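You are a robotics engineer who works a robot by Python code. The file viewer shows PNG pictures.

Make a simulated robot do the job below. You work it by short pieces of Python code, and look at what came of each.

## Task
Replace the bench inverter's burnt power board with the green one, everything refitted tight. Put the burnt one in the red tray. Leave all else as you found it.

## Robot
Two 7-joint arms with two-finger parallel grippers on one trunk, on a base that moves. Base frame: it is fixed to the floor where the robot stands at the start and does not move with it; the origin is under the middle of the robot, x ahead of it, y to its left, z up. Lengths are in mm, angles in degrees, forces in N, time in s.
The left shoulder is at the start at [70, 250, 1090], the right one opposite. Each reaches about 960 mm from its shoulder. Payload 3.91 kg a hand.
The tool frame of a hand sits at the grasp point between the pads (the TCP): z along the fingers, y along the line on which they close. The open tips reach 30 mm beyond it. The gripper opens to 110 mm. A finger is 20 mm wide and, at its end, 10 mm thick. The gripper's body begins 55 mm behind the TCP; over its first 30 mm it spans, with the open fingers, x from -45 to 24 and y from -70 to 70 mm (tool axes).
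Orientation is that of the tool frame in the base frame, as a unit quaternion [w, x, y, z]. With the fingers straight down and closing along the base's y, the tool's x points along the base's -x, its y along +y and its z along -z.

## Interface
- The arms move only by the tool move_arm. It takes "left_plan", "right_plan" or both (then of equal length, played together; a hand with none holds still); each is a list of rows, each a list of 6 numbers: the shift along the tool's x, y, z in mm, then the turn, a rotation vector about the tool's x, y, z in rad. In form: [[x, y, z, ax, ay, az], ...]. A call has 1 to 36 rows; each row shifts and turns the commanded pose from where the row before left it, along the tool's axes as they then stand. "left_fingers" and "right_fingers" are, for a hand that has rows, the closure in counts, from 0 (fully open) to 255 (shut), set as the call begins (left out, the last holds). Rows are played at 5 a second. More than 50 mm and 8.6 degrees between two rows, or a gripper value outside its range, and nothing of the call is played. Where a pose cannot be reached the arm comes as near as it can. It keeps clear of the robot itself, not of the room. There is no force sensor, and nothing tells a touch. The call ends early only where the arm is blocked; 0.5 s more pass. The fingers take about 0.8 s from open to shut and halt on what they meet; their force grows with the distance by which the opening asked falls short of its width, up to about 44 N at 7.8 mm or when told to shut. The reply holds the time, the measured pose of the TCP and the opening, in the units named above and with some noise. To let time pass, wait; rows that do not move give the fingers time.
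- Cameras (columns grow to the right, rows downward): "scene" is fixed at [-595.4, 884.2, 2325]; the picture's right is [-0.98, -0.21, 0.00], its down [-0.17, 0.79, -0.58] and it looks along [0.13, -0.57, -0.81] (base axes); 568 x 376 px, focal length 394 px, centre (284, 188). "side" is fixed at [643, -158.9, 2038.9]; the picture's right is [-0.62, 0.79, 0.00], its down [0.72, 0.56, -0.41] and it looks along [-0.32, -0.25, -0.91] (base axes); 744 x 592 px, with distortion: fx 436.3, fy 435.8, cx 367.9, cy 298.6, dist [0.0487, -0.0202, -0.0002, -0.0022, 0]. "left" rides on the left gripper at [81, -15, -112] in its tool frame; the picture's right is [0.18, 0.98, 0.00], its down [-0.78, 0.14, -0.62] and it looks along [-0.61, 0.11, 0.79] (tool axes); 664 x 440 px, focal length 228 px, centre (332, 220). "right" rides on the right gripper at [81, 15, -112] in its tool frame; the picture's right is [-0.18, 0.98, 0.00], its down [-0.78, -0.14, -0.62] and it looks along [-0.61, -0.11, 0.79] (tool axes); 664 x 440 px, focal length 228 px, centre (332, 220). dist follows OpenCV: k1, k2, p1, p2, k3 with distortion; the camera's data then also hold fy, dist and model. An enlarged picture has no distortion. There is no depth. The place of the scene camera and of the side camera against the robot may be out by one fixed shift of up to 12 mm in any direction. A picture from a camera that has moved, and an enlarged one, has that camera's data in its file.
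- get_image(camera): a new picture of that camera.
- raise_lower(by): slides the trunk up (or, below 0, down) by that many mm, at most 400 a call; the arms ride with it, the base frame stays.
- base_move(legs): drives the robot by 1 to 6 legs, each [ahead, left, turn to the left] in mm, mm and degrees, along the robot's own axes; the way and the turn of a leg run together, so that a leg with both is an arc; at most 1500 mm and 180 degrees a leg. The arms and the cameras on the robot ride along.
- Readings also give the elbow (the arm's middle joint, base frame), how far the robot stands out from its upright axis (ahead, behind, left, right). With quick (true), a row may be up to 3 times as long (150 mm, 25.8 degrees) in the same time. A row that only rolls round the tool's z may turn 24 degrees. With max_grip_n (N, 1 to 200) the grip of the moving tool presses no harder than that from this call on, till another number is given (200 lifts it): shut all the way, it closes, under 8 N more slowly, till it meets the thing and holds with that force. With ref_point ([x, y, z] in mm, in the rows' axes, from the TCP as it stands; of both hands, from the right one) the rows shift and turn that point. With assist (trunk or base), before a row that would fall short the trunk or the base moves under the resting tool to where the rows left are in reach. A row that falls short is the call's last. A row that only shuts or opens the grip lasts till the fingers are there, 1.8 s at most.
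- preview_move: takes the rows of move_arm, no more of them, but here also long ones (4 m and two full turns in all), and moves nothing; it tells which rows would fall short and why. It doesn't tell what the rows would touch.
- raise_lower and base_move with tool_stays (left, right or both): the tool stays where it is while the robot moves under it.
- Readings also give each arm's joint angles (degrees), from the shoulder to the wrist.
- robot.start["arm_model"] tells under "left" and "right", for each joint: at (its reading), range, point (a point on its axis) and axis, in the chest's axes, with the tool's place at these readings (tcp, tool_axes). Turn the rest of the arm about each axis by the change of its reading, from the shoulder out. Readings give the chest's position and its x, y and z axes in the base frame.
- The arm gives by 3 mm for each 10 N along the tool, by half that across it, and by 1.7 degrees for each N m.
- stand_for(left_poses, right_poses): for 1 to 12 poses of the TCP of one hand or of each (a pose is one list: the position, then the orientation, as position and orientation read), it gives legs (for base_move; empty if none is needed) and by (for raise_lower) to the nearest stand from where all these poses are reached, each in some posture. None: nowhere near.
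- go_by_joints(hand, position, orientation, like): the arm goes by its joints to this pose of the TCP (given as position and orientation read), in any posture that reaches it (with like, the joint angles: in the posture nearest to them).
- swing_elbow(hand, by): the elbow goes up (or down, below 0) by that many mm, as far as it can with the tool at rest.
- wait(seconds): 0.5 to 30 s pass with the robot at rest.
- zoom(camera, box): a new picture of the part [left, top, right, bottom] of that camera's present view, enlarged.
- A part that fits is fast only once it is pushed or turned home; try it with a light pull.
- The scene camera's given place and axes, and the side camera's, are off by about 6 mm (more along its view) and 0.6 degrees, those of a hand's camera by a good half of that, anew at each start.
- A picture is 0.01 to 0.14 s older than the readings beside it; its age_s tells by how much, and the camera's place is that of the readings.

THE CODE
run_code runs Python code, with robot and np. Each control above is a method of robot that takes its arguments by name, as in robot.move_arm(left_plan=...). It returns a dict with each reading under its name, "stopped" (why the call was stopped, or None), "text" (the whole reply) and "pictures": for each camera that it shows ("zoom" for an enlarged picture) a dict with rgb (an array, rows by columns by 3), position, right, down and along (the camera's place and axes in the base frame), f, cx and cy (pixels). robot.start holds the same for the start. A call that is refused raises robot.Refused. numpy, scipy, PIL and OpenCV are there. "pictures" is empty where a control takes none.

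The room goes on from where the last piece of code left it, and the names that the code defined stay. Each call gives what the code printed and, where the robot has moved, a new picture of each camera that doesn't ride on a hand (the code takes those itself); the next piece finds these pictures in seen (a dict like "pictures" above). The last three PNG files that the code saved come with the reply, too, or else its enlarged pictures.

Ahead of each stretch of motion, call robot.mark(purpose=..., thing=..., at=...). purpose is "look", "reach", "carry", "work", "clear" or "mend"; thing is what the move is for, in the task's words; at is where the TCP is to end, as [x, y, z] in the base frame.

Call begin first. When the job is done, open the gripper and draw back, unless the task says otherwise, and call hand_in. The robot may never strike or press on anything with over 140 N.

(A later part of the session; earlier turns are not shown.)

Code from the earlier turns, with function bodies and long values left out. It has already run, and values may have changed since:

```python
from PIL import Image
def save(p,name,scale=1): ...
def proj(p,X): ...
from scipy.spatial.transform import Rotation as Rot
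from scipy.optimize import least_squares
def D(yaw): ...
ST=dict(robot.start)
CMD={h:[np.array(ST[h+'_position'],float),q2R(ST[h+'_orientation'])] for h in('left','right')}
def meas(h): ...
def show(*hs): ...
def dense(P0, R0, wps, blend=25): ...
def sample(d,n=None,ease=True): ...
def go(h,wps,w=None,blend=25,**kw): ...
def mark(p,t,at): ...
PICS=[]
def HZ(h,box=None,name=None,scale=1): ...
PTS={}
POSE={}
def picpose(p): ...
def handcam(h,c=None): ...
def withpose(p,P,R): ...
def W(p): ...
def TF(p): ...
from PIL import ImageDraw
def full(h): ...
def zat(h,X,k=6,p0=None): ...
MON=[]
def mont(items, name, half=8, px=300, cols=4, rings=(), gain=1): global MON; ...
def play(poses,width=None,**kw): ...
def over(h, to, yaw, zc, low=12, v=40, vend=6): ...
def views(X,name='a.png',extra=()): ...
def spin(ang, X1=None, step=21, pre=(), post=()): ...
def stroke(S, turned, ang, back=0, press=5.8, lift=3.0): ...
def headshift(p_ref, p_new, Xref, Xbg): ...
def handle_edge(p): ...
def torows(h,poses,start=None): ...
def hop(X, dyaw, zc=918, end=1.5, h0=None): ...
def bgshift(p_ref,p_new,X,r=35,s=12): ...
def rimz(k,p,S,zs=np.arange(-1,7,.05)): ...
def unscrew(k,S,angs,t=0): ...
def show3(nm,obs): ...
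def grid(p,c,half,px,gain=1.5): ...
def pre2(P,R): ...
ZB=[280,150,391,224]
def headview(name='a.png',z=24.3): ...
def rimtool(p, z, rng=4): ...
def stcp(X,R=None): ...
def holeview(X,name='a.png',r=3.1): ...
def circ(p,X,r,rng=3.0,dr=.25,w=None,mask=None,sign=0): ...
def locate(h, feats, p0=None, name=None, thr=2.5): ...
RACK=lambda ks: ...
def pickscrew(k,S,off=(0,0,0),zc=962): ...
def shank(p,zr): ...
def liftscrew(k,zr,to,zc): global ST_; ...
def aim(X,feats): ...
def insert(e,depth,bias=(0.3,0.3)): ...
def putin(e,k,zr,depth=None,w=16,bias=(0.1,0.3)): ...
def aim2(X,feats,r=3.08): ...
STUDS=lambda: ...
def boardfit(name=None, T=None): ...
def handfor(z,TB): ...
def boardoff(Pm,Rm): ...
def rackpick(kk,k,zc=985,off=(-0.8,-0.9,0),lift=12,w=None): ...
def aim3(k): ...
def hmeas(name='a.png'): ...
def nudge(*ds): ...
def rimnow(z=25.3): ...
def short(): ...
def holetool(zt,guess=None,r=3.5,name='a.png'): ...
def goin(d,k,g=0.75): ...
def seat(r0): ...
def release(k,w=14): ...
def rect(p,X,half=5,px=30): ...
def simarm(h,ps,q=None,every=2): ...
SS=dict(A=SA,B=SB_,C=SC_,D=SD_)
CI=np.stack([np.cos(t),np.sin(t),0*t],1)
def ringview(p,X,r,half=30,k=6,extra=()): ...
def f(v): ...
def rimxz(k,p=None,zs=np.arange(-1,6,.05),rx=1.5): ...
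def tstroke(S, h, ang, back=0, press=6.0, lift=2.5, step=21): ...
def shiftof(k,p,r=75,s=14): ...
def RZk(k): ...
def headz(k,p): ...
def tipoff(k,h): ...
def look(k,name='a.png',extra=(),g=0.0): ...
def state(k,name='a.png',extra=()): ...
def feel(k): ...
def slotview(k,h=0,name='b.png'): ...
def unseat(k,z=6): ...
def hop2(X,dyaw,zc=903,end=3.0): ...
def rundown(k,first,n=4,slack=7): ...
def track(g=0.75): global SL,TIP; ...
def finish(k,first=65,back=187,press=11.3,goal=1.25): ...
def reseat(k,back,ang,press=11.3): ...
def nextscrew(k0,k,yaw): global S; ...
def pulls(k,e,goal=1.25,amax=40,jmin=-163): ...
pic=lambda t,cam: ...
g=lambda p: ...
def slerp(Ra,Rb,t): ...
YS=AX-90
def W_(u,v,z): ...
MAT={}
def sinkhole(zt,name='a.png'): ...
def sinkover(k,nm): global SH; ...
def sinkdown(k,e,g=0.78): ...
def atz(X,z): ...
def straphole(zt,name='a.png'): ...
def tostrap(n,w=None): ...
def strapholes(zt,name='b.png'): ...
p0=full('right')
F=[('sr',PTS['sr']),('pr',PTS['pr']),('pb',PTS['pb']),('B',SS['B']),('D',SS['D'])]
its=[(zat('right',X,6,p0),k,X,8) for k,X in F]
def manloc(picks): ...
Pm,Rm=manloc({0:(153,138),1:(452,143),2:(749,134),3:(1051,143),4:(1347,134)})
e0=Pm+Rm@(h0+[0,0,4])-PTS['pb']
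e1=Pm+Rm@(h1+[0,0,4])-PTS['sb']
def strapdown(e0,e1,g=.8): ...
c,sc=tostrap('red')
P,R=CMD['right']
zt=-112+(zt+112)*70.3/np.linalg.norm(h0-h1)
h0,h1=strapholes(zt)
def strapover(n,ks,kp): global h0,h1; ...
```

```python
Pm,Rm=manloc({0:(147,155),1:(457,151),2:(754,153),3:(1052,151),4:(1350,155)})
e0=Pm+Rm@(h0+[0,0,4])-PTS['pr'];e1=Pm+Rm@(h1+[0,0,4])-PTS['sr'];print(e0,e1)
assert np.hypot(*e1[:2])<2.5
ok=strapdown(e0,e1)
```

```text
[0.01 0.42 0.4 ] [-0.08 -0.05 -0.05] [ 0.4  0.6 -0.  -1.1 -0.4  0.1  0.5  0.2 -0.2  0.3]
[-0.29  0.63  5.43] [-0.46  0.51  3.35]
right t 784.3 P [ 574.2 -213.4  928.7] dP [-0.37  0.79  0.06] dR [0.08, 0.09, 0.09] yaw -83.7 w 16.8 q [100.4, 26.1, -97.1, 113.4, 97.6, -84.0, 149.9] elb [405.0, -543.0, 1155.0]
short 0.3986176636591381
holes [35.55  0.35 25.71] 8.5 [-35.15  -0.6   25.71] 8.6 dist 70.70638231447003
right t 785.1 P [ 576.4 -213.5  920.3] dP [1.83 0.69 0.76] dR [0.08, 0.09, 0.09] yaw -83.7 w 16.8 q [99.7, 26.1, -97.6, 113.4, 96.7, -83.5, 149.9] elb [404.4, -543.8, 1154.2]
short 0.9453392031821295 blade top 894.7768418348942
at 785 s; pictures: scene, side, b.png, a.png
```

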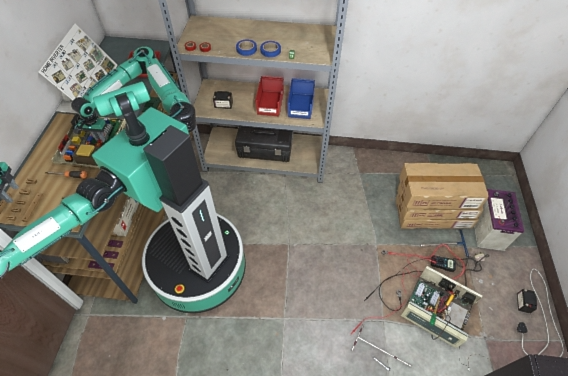

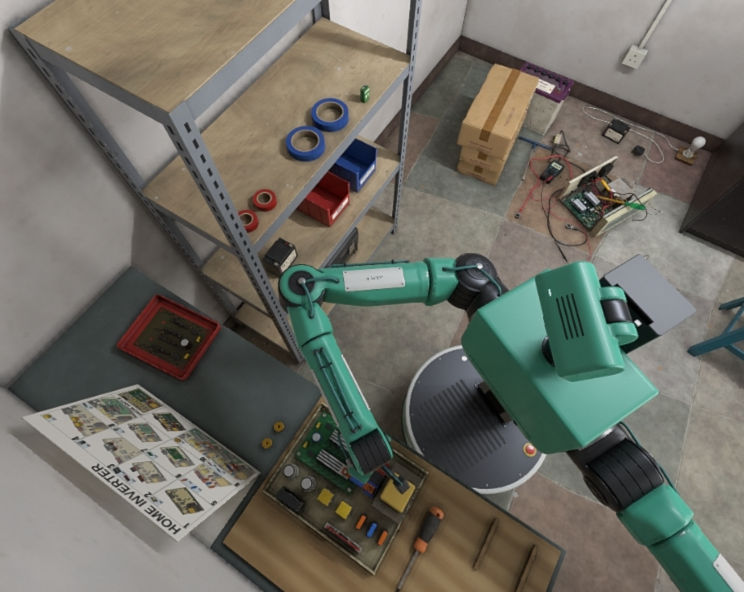

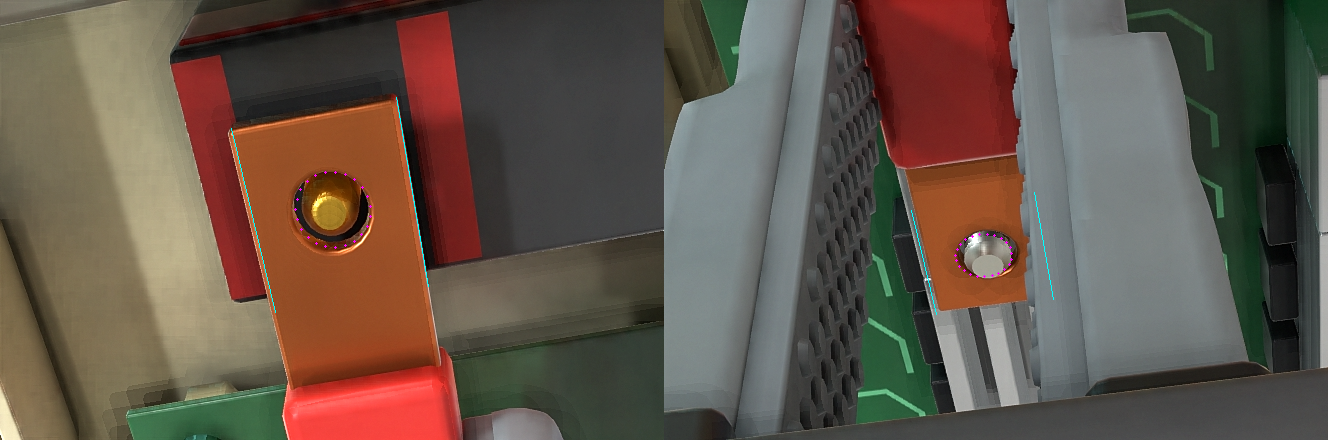

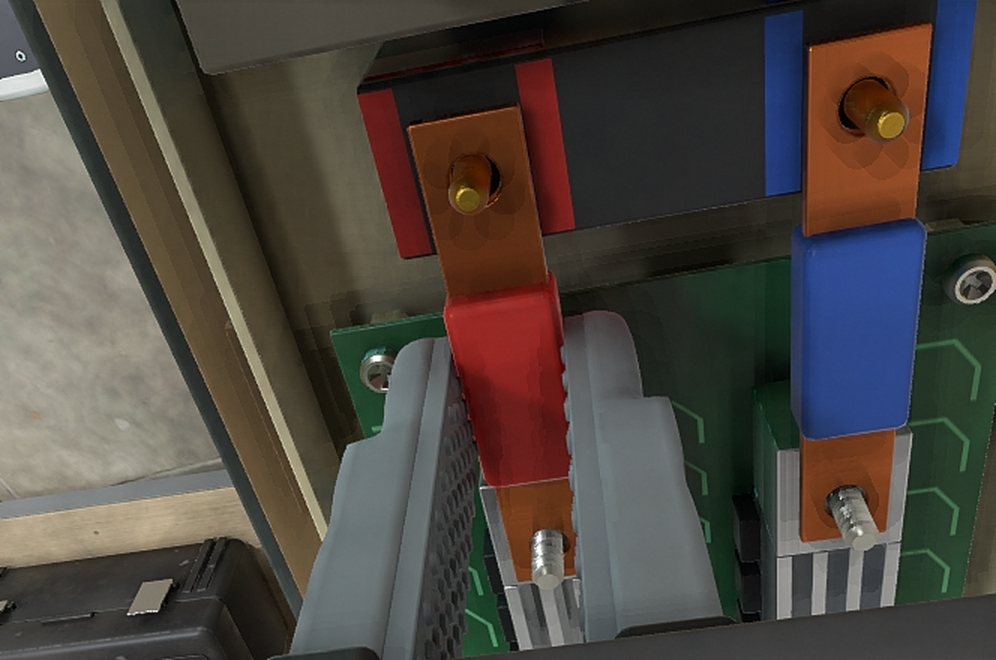

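```python
def nuthole(zt,name='b.png',r=3.3):
    p=HZ('right',ZB);q=TF(p)
    # centre from the hole's edge and from the outline of the top face
    c,sc=circ(p,[0,0,zt],r,rng=3,w=q,sign=1,dr=.3)
    im=Image.fromarray(np.clip(p['rgb']*1.3,0,255).astype(np.uint8)).resize((996,660),Image.BICUBIC);dr=ImageDraw.Draw(im)
    for rr in(r,11.9):
        for x,y in proj(q,c+CI*rr)*1.5: dr.ellipse([x-1.5,y-1.5,x+1.5,y+1.5],fill=(255,0,255))
    im.save(name);return c,round(sc,1)
def tonut(n,nm,yaw,w=None,dyaw=None):
    tg=np.r_[MAT[n][:2],876.4];mark('reach',nm,tg);P=CMD['right'][0]
    ps=sample(dense(*CMD['right'],[(P+[0,0,22],None,15)]+over('right',tg,yaw,975,low=14,v=42,vend=7),12))
    simarm('right',ps,every=8)
    if w: play({'right':ps[:3]});play({'right':ps[3:]},{'right':w})
    else: play({'right':ps})
    show('right');zt=picpose(full('right'))[0][2]-853.6;c,sc=nuthole(zt);print(c,sc);return c,sc
P,R=CMD['right'];mark('clear','red strap',P+[0,0,45]);play({'right':[(P+[0,0,-.2],R)]*2},{'right':29})
HZ('right',[200,90,452,257],'c.png',1)
c,sc=tonut('nr','thumb nut of the red strap',58.5,34)
```

```text
0 [100.  26. -97. 113.  97. -84. 149.] e 0.0 elb [ 404. -541. 1155.] wr [ 575. -214. 1117.] post 231
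8 [101.  35. -92. 107.  99. -91.  85.] e 0.0 elb [ 361. -579. 1156.] wr [ 604. -299. 1164.] post 193
16 [ 98.  40. -91.  97.  97. -93.   9.] e 0.0 elb [ 331. -603. 1138.] wr [ 640. -400. 1162.] post 175
24 [ 90.  42. -94.  91.  90. -86. -30.] e 0.0 elb [ 324. -610. 1093.] wr [ 658. -451. 1066.] post 170
right t 791.8 P [ 657.9 -451.2  875.8] dP [-0.28  0.18 -0.6 ] dR [-0.11, 0.2, -0.09] yaw 58.4 w 33.9 q [90.1, 42.0, -93.4, 91.4, 89.9, -86.8, -29.1] elb [323.1, -614.1, 1090.4]
[-0.9  0.4 22.5] 10.8
at 792 s; pictures: scene, side, c.png, b.png
```

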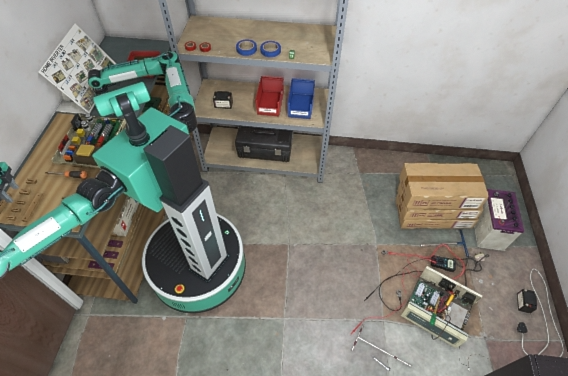

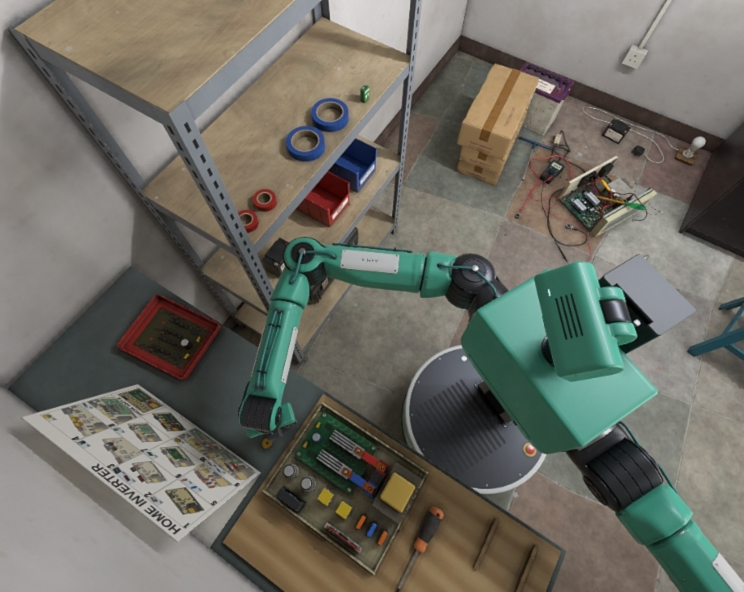

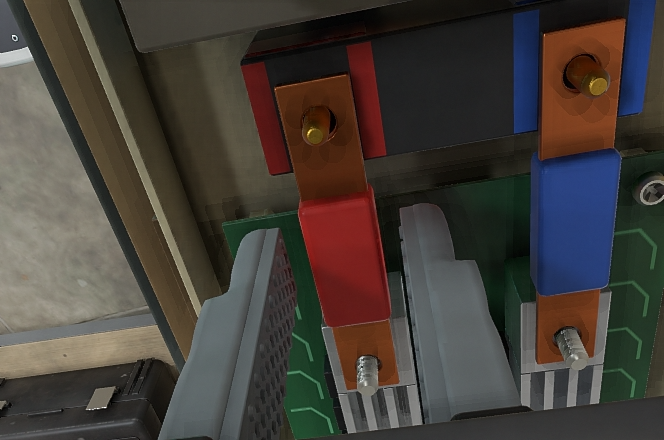

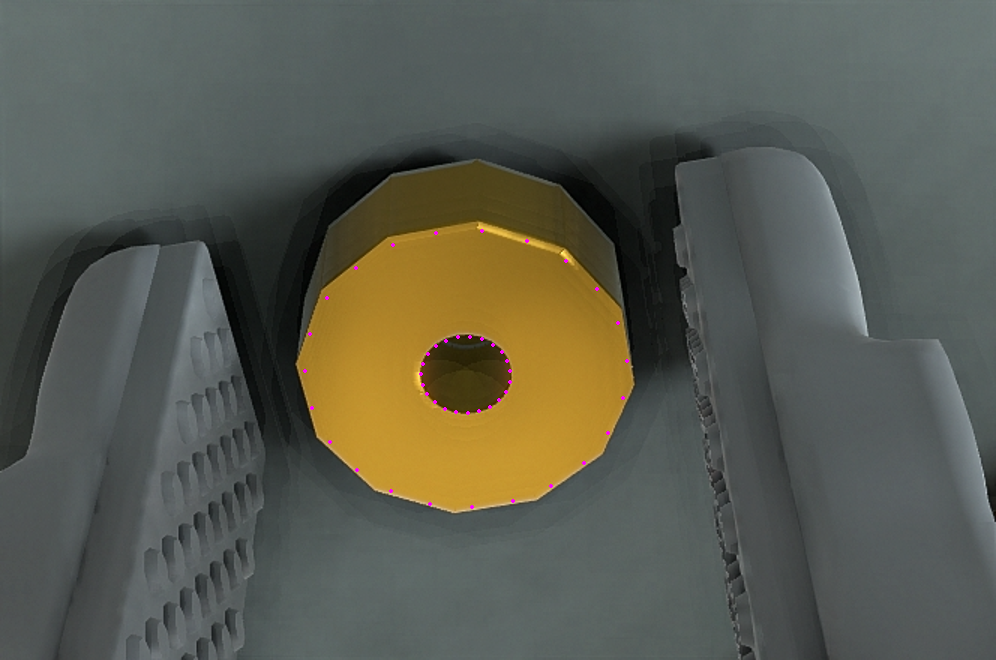

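```python
def nutover(c,ks,nm,yaw):
    global NH
    P,R=CMD['right'];play({'right':[(P+R@[c[0]*.75,(c[1]-.2)*.7,0],R)]*2},{'right':0},max_grip_n=200);show('right')
    zt=(c[2]+picpose(full('right'))[0][2]-853.6)/2;NH,sc=nuthole(zt);print(NH,sc)
    assert 21.5<ST['right_gripper_width']<25 and sc>6
    R=D(yaw);tg=PTS[ks]+[0,-.7,13.6+3.2]-R@NH;P=CMD['right'][0];mark('carry',nm,tg-[0,0,11])
    go('right',[(P+[0,0,22],None,15)]+over('right',tg,yaw,985,low=6,v=42,vend=5),blend=12);show('right')
    NH,sc=nuthole(NH[2]);print(NH,sc)
    p0=full('right');F=[('s',PTS['sb' if ks=='sr' else 'sr']),('pr',PTS['pr']),('pb',PTS['pb']),('A',SS['A']),('B',SS['B']),('C',SS['C']),('D',SS['D'])]
    F=[(k,X) for k,X in F if 8<proj(W(p0),X)[0]<656 and 8<proj(W(p0),X)[1]<250]
    mont([(zat('right',X,6,p0),k,X,8) for k,X in F],'a.png',px=300,cols=4);save(p0,'c.png',1.5)
nutover(c,'sr','thumb nut of the red strap',216)
```

```text
right t 792.5 P [ 659.1 -449.5  876.7] dP [0.69 1.23 0.3 ] dR [-0.16, 0.04, -0.09] yaw 58.4 w 23.1 q [90.1, 42.0, -93.3, 91.6, 89.8, -86.7, -28.9] elb [323.1, -614.1, 1090.4]
[-1.    0.05 23.04] 10.4
right t 798.5 P [ 578.8 -247.6  945.4] dP [ 0.21 -0.12 -0.53] dR [-0.22, -0.07, -0.11] yaw -144.1 w 0.0 q [92.0, 30.3, -84.9, 113.0, 93.8, -95.0, -153.1] elb [391.0, -566.2, 1103.5]
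[ 2.85 -1.6  23.04] 0.7
at 799 s; pictures: scene, side, b.png, a.png, c.png
```

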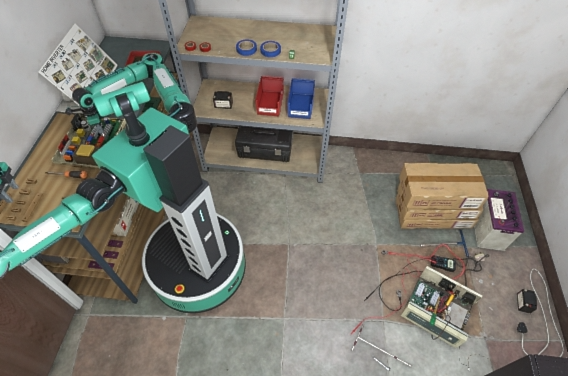

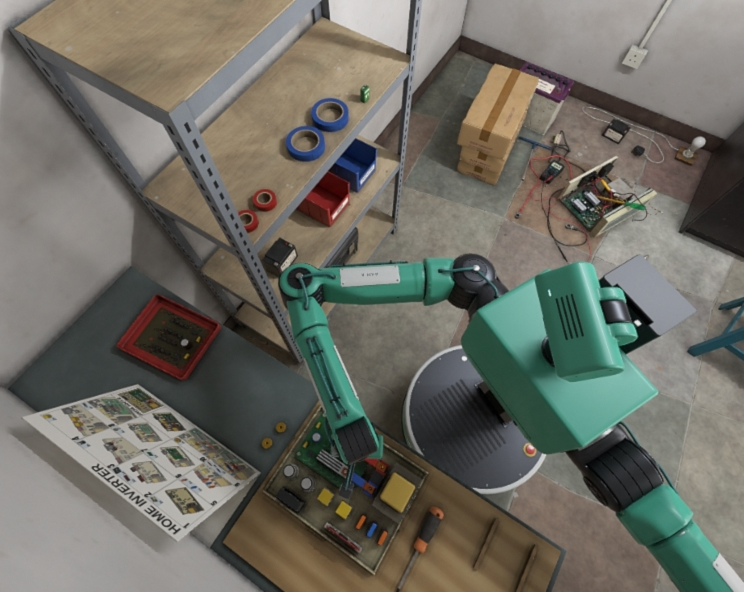

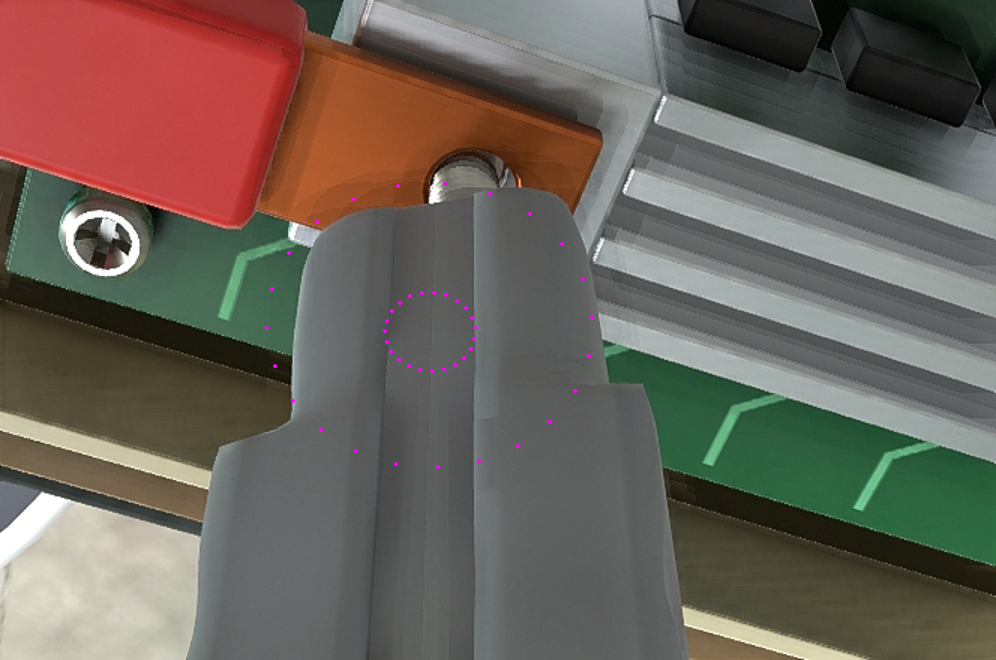

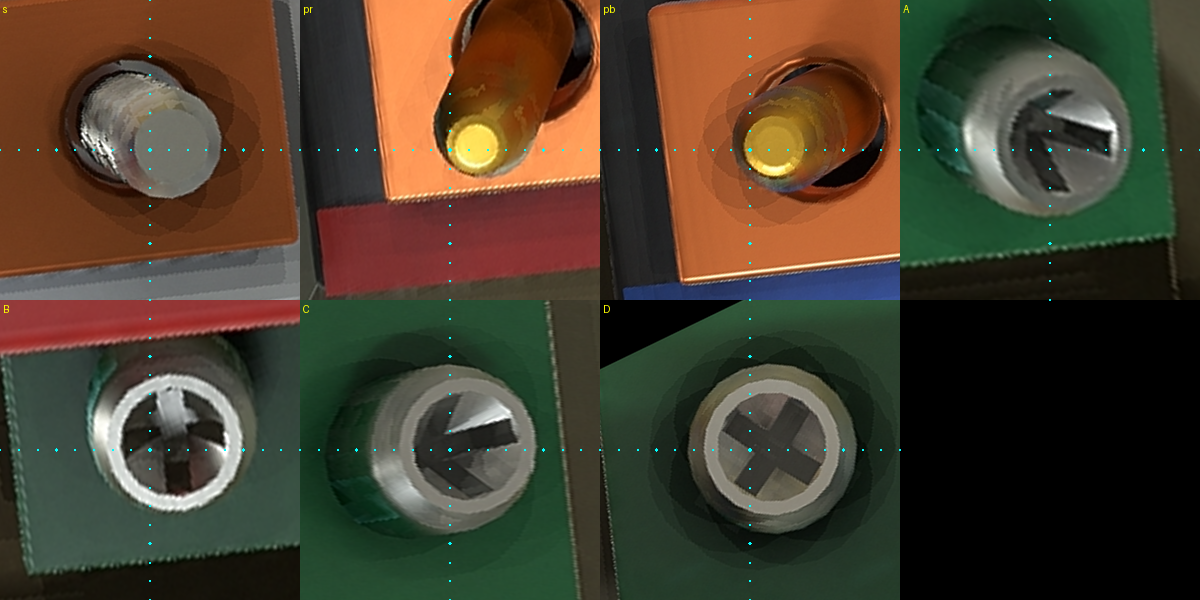

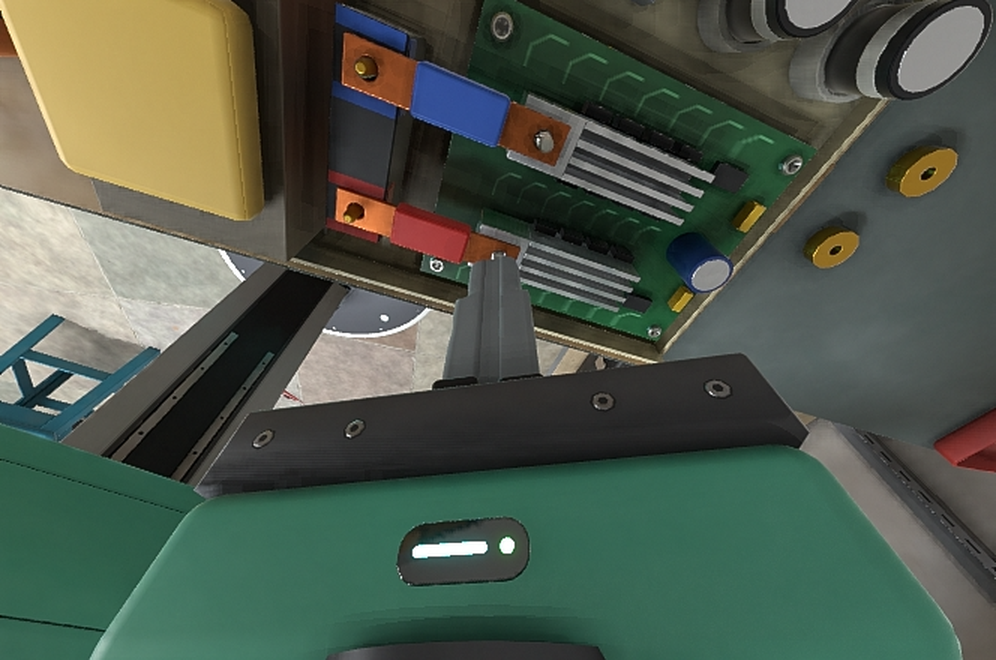

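```python
pg=[p for p in pic(792.5,'right') if p['f']>1000][-1];pb_=[p for p in pic(791.8,'right') if p['f']>1000][-1]
old=[p for p in PICS if p['cam']=='right' and p['t'] in(99.8,105.7,57.7,59.7)];print([(p['t'],round(p['f']),p['w']) for p in old])
p0=full('right');its=[]
for n in('nr','nb'):
    p=zat('right',MAT[n],6,p0);its.append((p,n,MAT[n],22))
mont(its,'a.png',px=500,cols=2)
o=[p for p in old if p['f']>1000];gg=lambda p:np.clip(p['rgb']*1.4,0,255).astype(np.uint8)
Image.fromarray(np.vstack([np.hstack([gg(pb_),gg(pg)]),np.hstack([gg(o[0]),gg(o[-1])])])).save('b.png')
HZ('side',[200,370,324,469],'c.png');
```

```text
[(57.7, 228, 22.0), (57.7, 228, 22.0), (59.7, 1357, 22.0), (59.7, 228, 22.0), (99.8, 1357, 23.8), (99.8, 228, 23.8), (105.7, 1357, 23.8), (105.7, 228, 23.8)]
at 799 s; pictures: a.png, b.png, c.png
```

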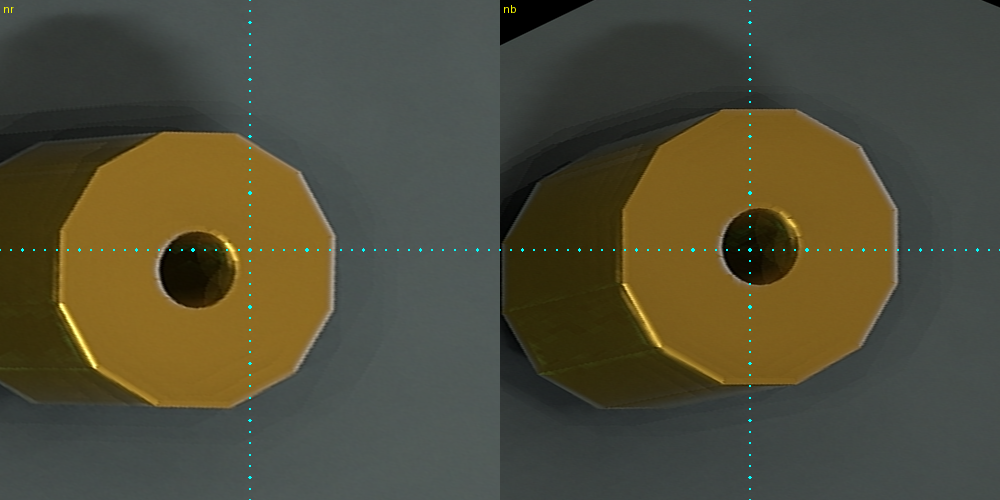

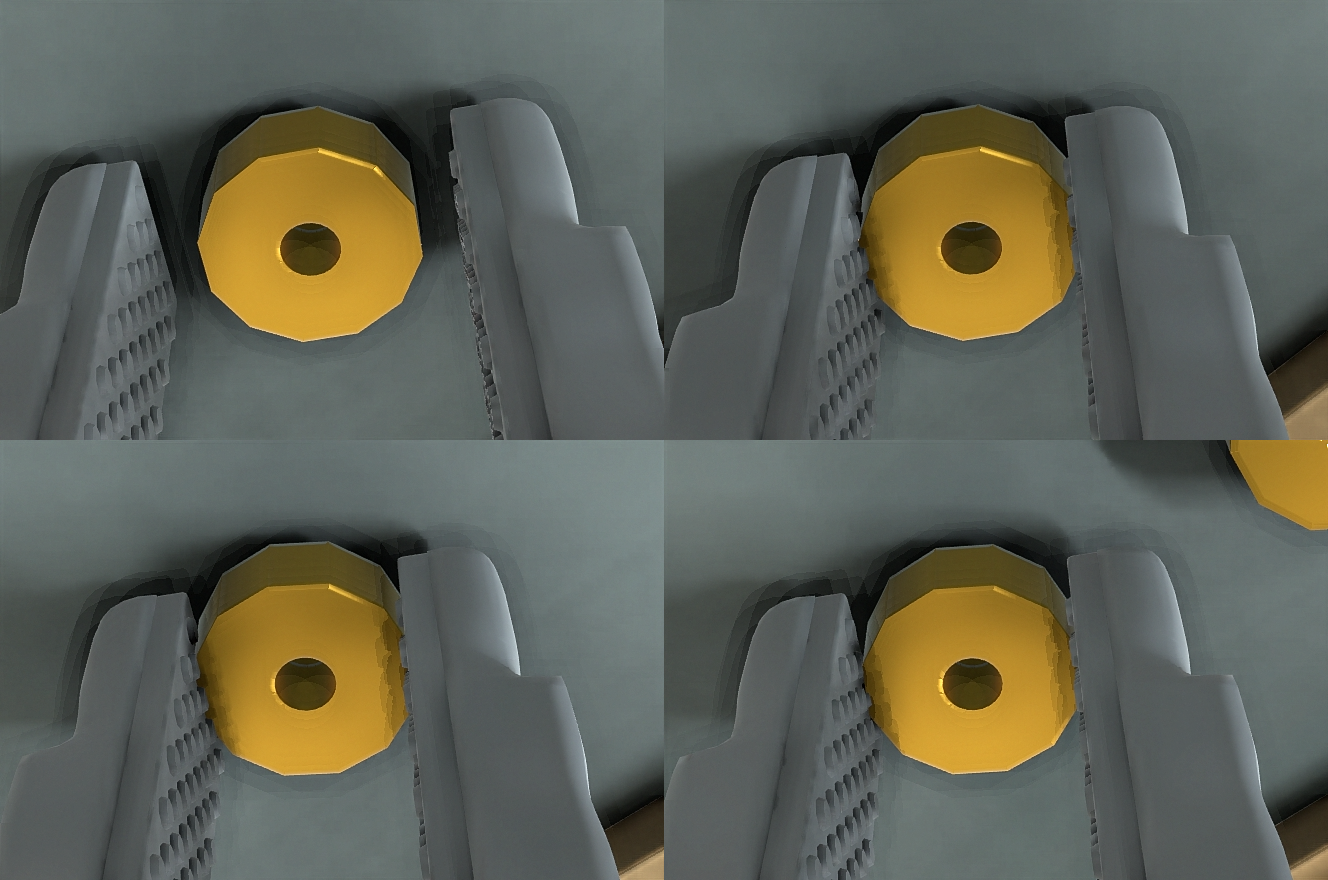

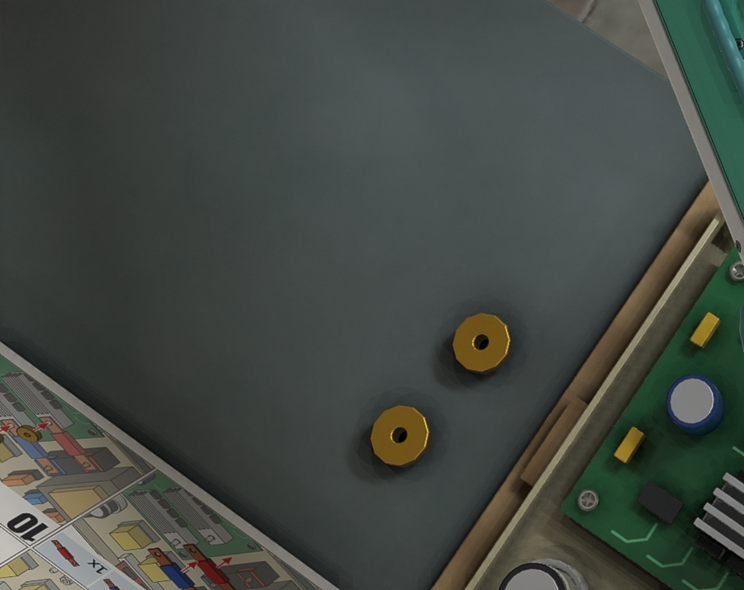

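```python
MAT['nr']=MAT['nr']+[-2.0,5.55,0]
def tonut(n,nm,yaw,w=None,purpose='reach',lift=22):
    tg=np.r_[MAT[n][:2],873.4];mark(purpose,nm,tg);P=CMD['right'][0]
    ps=sample(dense(*CMD['right'],[(P+[0,0,lift],None,15)]+over('right',tg,yaw,max(975,P[2]+lift+8),low=16,v=42,vend=7),12))
    t=robot.preview_move(right_plan=torows('right',ps))['text'];assert 'every row is in reach' in t,t
    play({'right':ps},None if w is None else {'right':w})
    show('right');zt=picpose(full('right'))[0][2]-853.6;c,sc=nuthole(zt);print(c,sc);return c,sc
c,sc=tonut('nr','thumb nut of the red strap',178.5,35,'mend',lift=12)
```

```text
right t 801.4 P [ 658.1 -445.9  873. ] dP [ 1.92 -0.07 -0.4 ] dR [0.34, -0.12, 0.24] yaw 178.7 w 35.0 q [86.7, 42.1, -88.8, 92.2, 87.5, -88.8, -148.7] elb [322.3, -613.2, 1071.2]
[-0.8  -0.95 20.56] 11.1
at 801 s; pictures: scene, side, b.png
```

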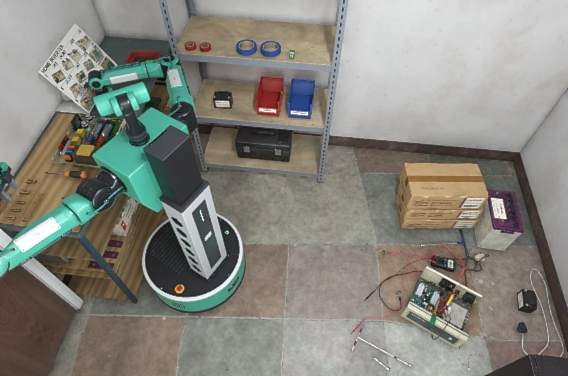

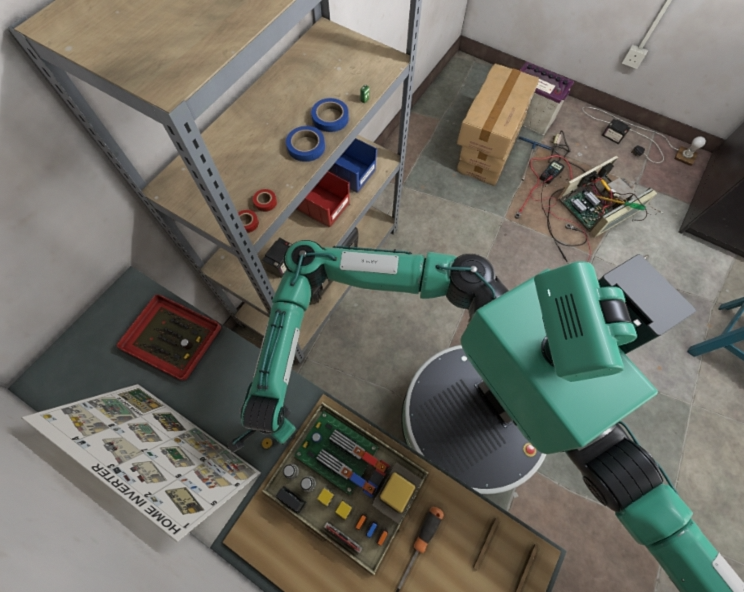

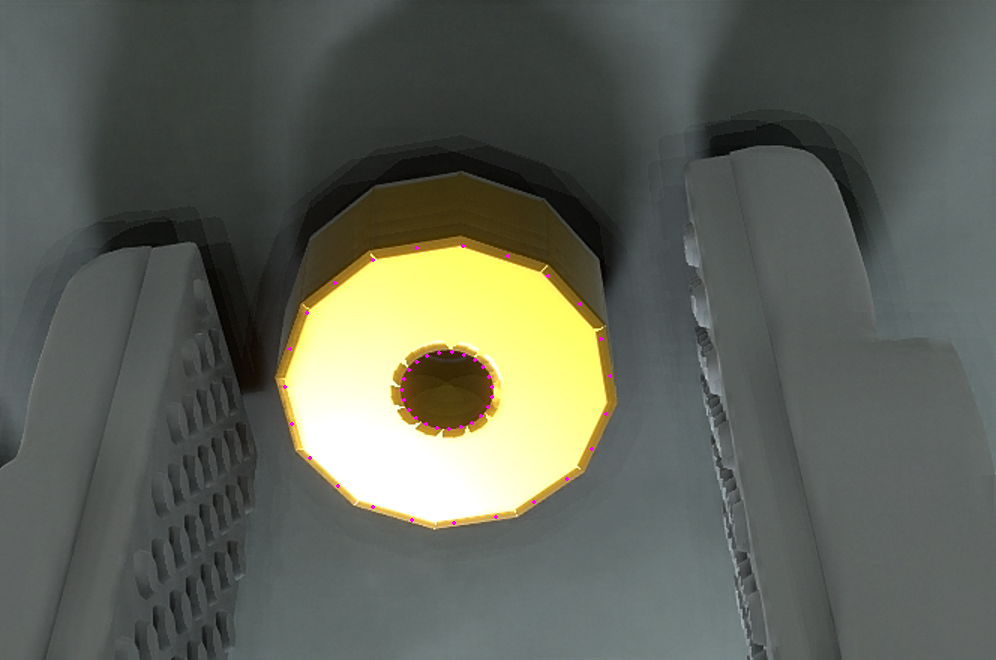

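```python
def nutlift(c,ks,nm):
    global NH
    P,R=CMD['right'];play({'right':[(P+R@[c[0]*.75,(c[1]-.1)*.75,0.3],R)]*2},{'right':0},max_grip_n=25);show('right')
    zt=(c[2]+picpose(full('right'))[0][2]-853.6)/2;NH,sc=nuthole(zt,'c.png');print(NH,sc)
    assert 21.5<ST['right_gripper_width']<25 and sc>6
    mark('carry',nm,PTS[ks]+[0,0,26]);nudge([0,0,4],[0,0,12],[0,0,20]);n2,sc=nuthole(zt);print(n2,sc)
    return sc>6 and np.linalg.norm(n2-NH)<0.6 and ST['right_gripper_width']>21.5
ok=nutlift(c,'sr','thumb nut of the red strap');print(ok)
```

```text
right t 802.2 P [ 656.  -446.6  873.2] dP [ 0.4  -1.57  0.1 ] dR [0.12, 0.11, 0.24] yaw 178.7 w 23.3 q [86.6, 42.0, -88.9, 92.3, 87.5, -88.8, -148.6] elb [321.3, -613.6, 1071.4]
[-0.2 -0.1 20.2] 10.6
right t 803.2 P [ 655.4 -445.9  892.3] dP [-0.2  -0.87 -0.8 ] dR [0.12, 0.23, -0.22] yaw 178.3 w 23.0 q [88.0, 42.0, -87.9, 92.4, 88.6, -90.8, -148.1] elb [320.6, -613.8, 1082.1]
[-0.2 -0.1 20.2] 10.2
True
at 803 s; pictures: scene, side, c.png, b.png
```

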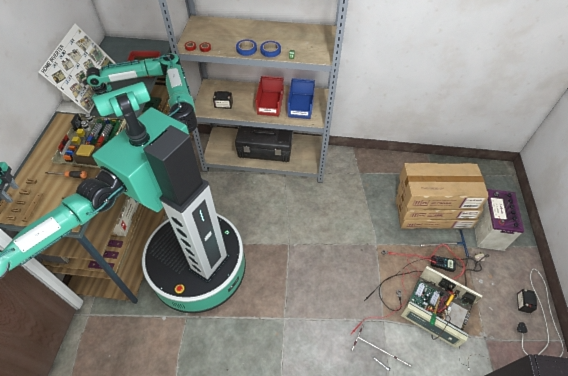

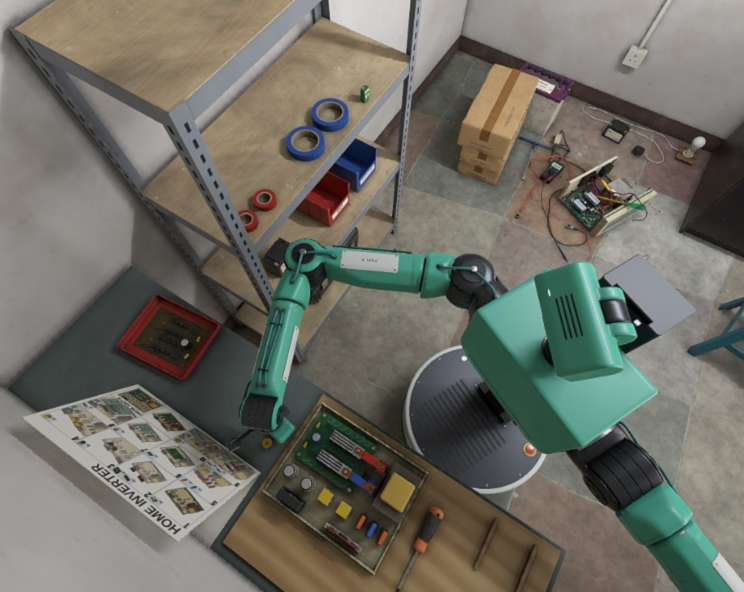

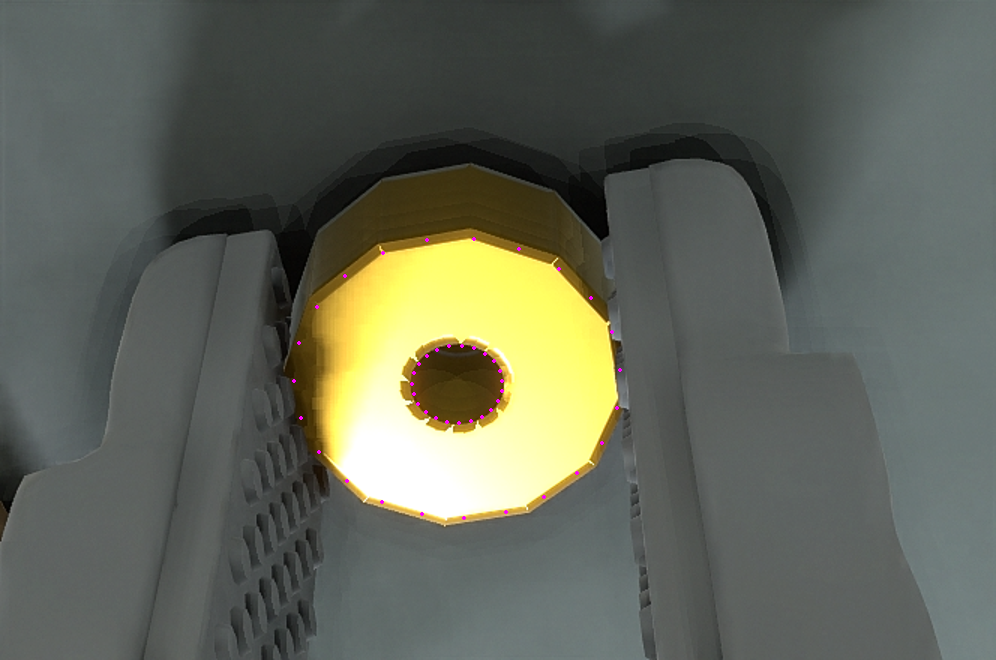

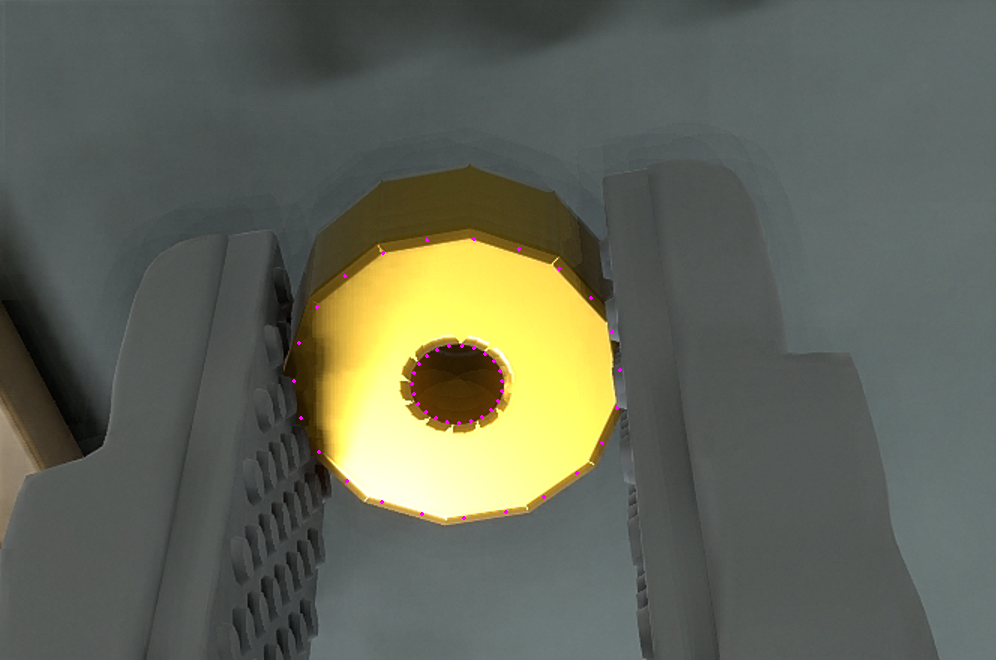

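```python
def nutover(ks,nm,yaw,bias=(0.1,-1.1,0)):
    global NH
    R=D(yaw);tg=PTS[ks]+[0,0,13.6+3.0]+bias-R@NH;P=CMD['right'][0];mark('carry',nm,tg-[0,0,11])
    go('right',over('right',tg,yaw,975,low=6,v=38,vend=5),blend=12);show('right')
    NH,sc=nuthole(NH[2]);print(NH,sc)
    p0=full('right');F=[('s',PTS['sb' if ks=='sr' else 'sr']),('pr',PTS['pr']),('pb',PTS['pb']),('A',SS['A']),('B',SS['B']),('C',SS['C']),('D',SS['D'])]
    F=[(k,X) for k,X in F if 8<proj(W(p0),X)[0]<656 and 8<proj(W(p0),X)[1]<250]
    mont([(zat('right',X,6,p0),k,X,8) for k,X in F],'a.png',px=300,cols=4)
nutover('sr','thumb nut of the red strap',222)
```

```text
right t 806.0 P [ 578.6 -248.2  941.8] dP [ 0.48  0.25 -1.08] dR [-0.21, -0.08, -0.06] yaw -138.1 w 23.0 q [91.5, 30.6, -84.8, 113.4, 93.2, -94.9, -159.2] elb [388.3, -569.6, 1099.9]
[-0.25 -0.05 20.2 ] 8.1
at 806 s; pictures: scene, side, b.png, a.png
```

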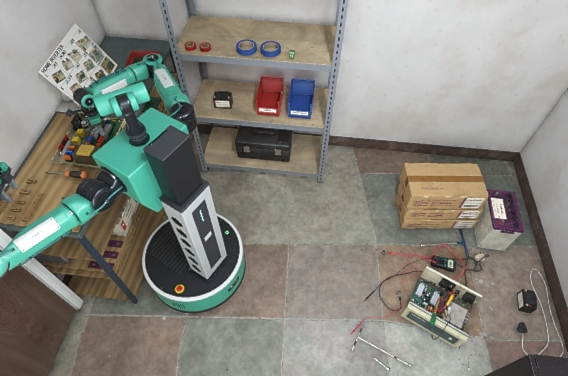

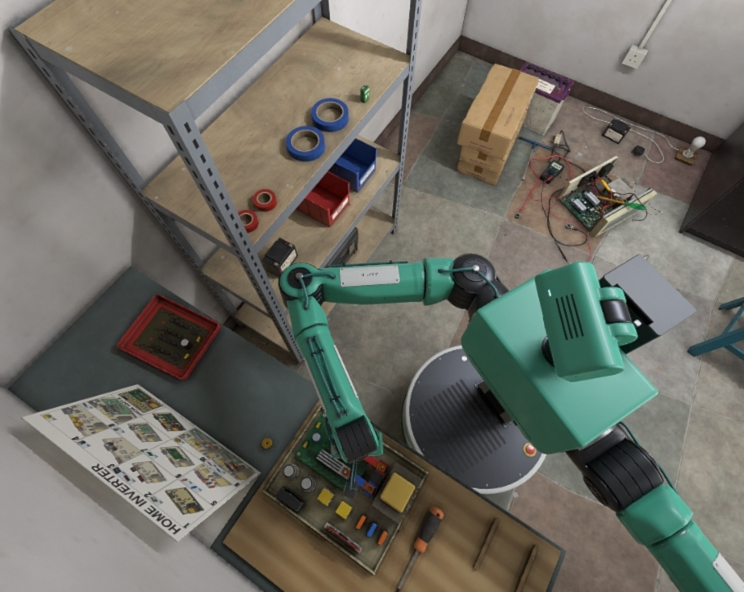

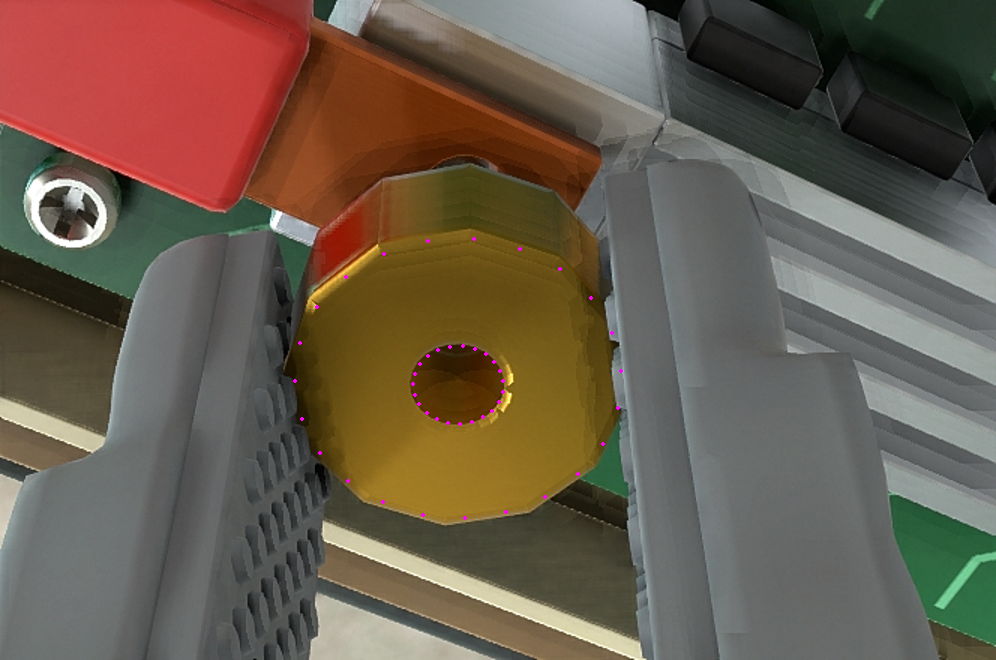

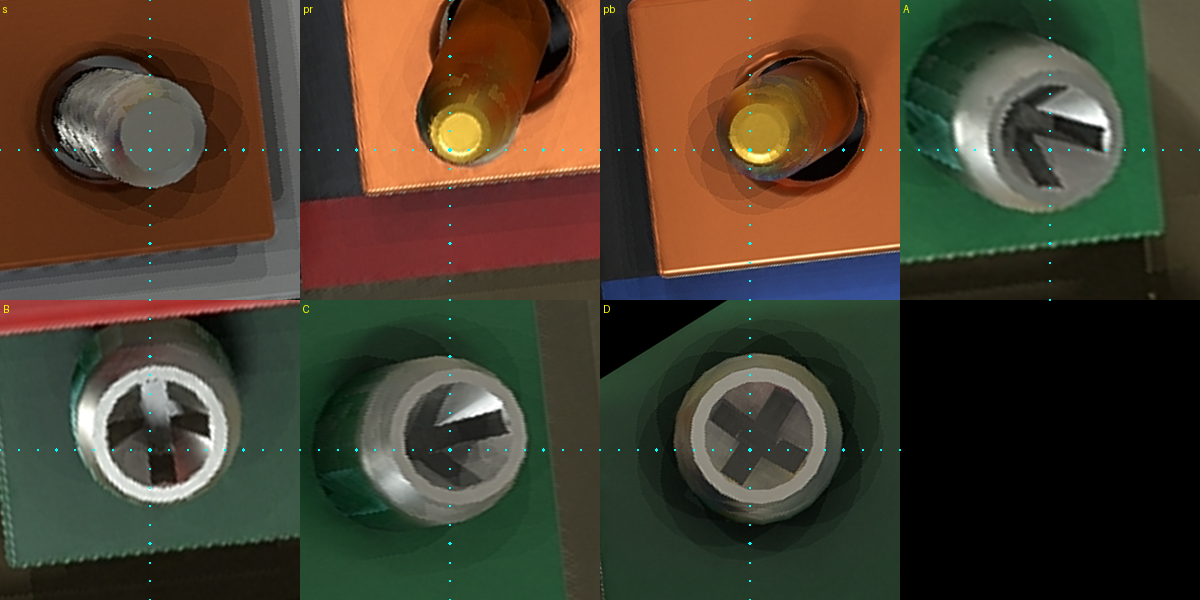

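```python
Pm,Rm=manloc({0:(158,135),1:(458,132),2:(759,133),3:(1053,137),4:(160,433),5:(456,436),6:(758,436)})
e=Pm+Rm@(NH+[0,0,13.6])-PTS['sr'];print('nut-stud',e)
def nutdown(e,g=.8):
    c=np.array([-e[0]*g,-e[1]*g,0])
    nudge(c*.8+[0,0,-(e[2]-1.2)],c+[0,0,-(e[2]-.3)],c+[0,0,-e[2]-1.8],c+[0,0,-e[2]-4]);s=short();n2,sc=nuthole(NH[2],'c.png');print('short',s,n2-NH)
    if s>2.0: return False
    nudge([0,0,-2.2],[0,0,-4.4]);s=short();print('short',s,'nut top',picpose(full('right'))[0][2]-NH[2]);nuthole(NH[2]);return True
assert np.hypot(*e[:2])<2.5
ok=nutdown(e)
```

```text
[-0.81  0.4   0.18] [ 0.01 -0.01  0.03] [-0.2 -0.4  0.1  0.3 -0.1  0.6  0.9 -0.1 -1.  -0.5 -0.3  0.3  0.5 -0.4]
nut-stud [-0.61 -0.7   3.02]
right t 807.0 P [ 578.6 -247.5  939.7] dP [-0.01  0.39  3.84] dR [-0.17, -0.19, -0.06] yaw -138.1 w 23.0 q [91.1, 30.4, -85.0, 113.3, 92.5, -94.6, -159.2] elb [389.3, -564.6, 1100.4]
short 3.6615840800589012 [0.05 0.   0.  ]
at 807 s; pictures: scene, side, c.png
```

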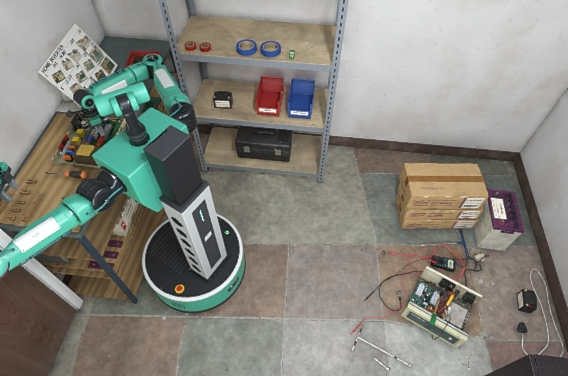

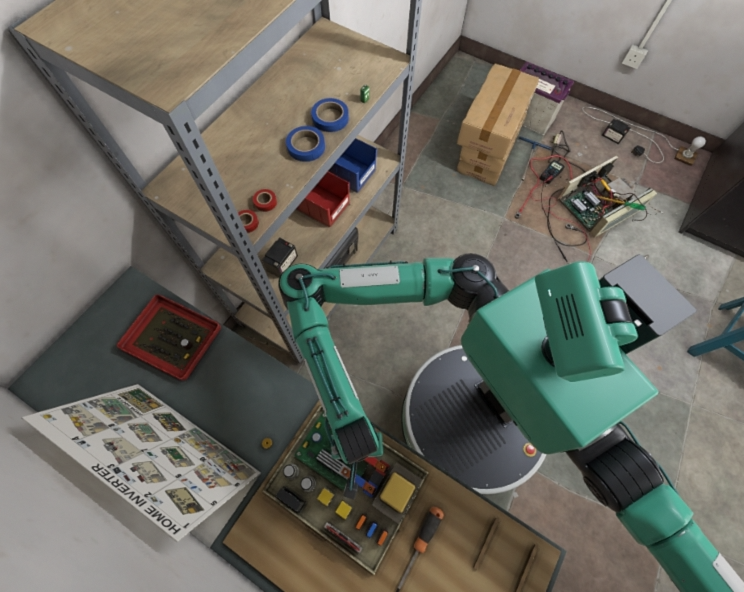

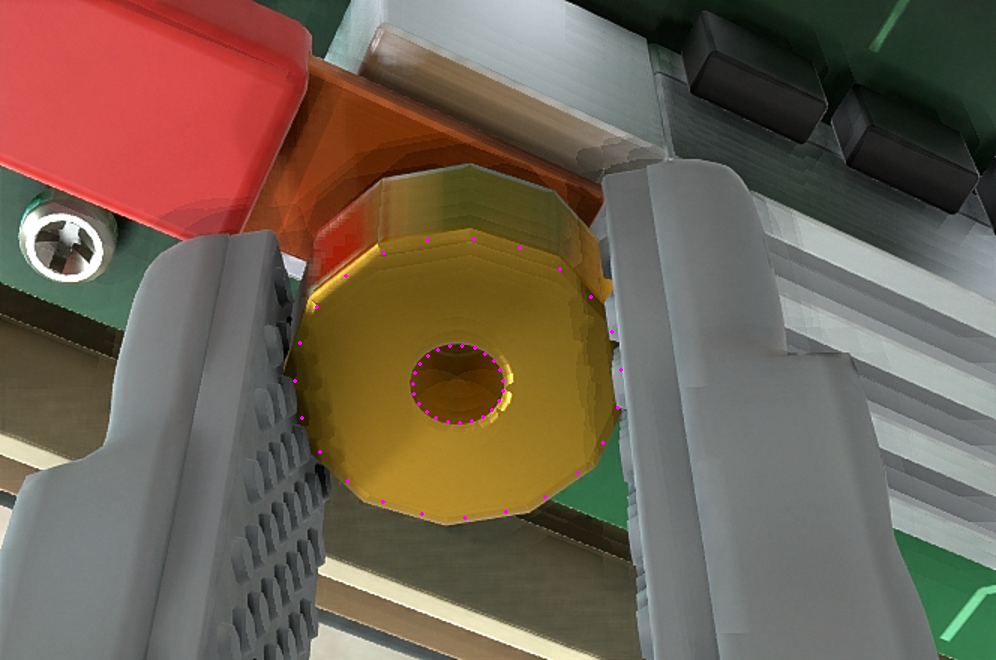

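```python
def landmarks(ks):
    p0=full('right');F=[('s',PTS['sb' if ks=='sr' else 'sr']),('pr',PTS['pr']),('pb',PTS['pb']),('A',SS['A']),('B',SS['B']),('C',SS['C']),('D',SS['D'])]
    F=[(k,X) for k,X in F if 8<proj(W(p0),X)[0]<656 and 8<proj(W(p0),X)[1]<250]
    mont([(zat('right',X,6,p0),k,X,8) for k,X in F],'a.png',px=300,cols=4)
landmarks('sr');print(picpose(full('right'))[0],PTS['sr'])
```

```text
[ 578.26 -247.37  939.52] [ 577.81 -247.41  906.09]
at 807 s; pictures: a.png
```

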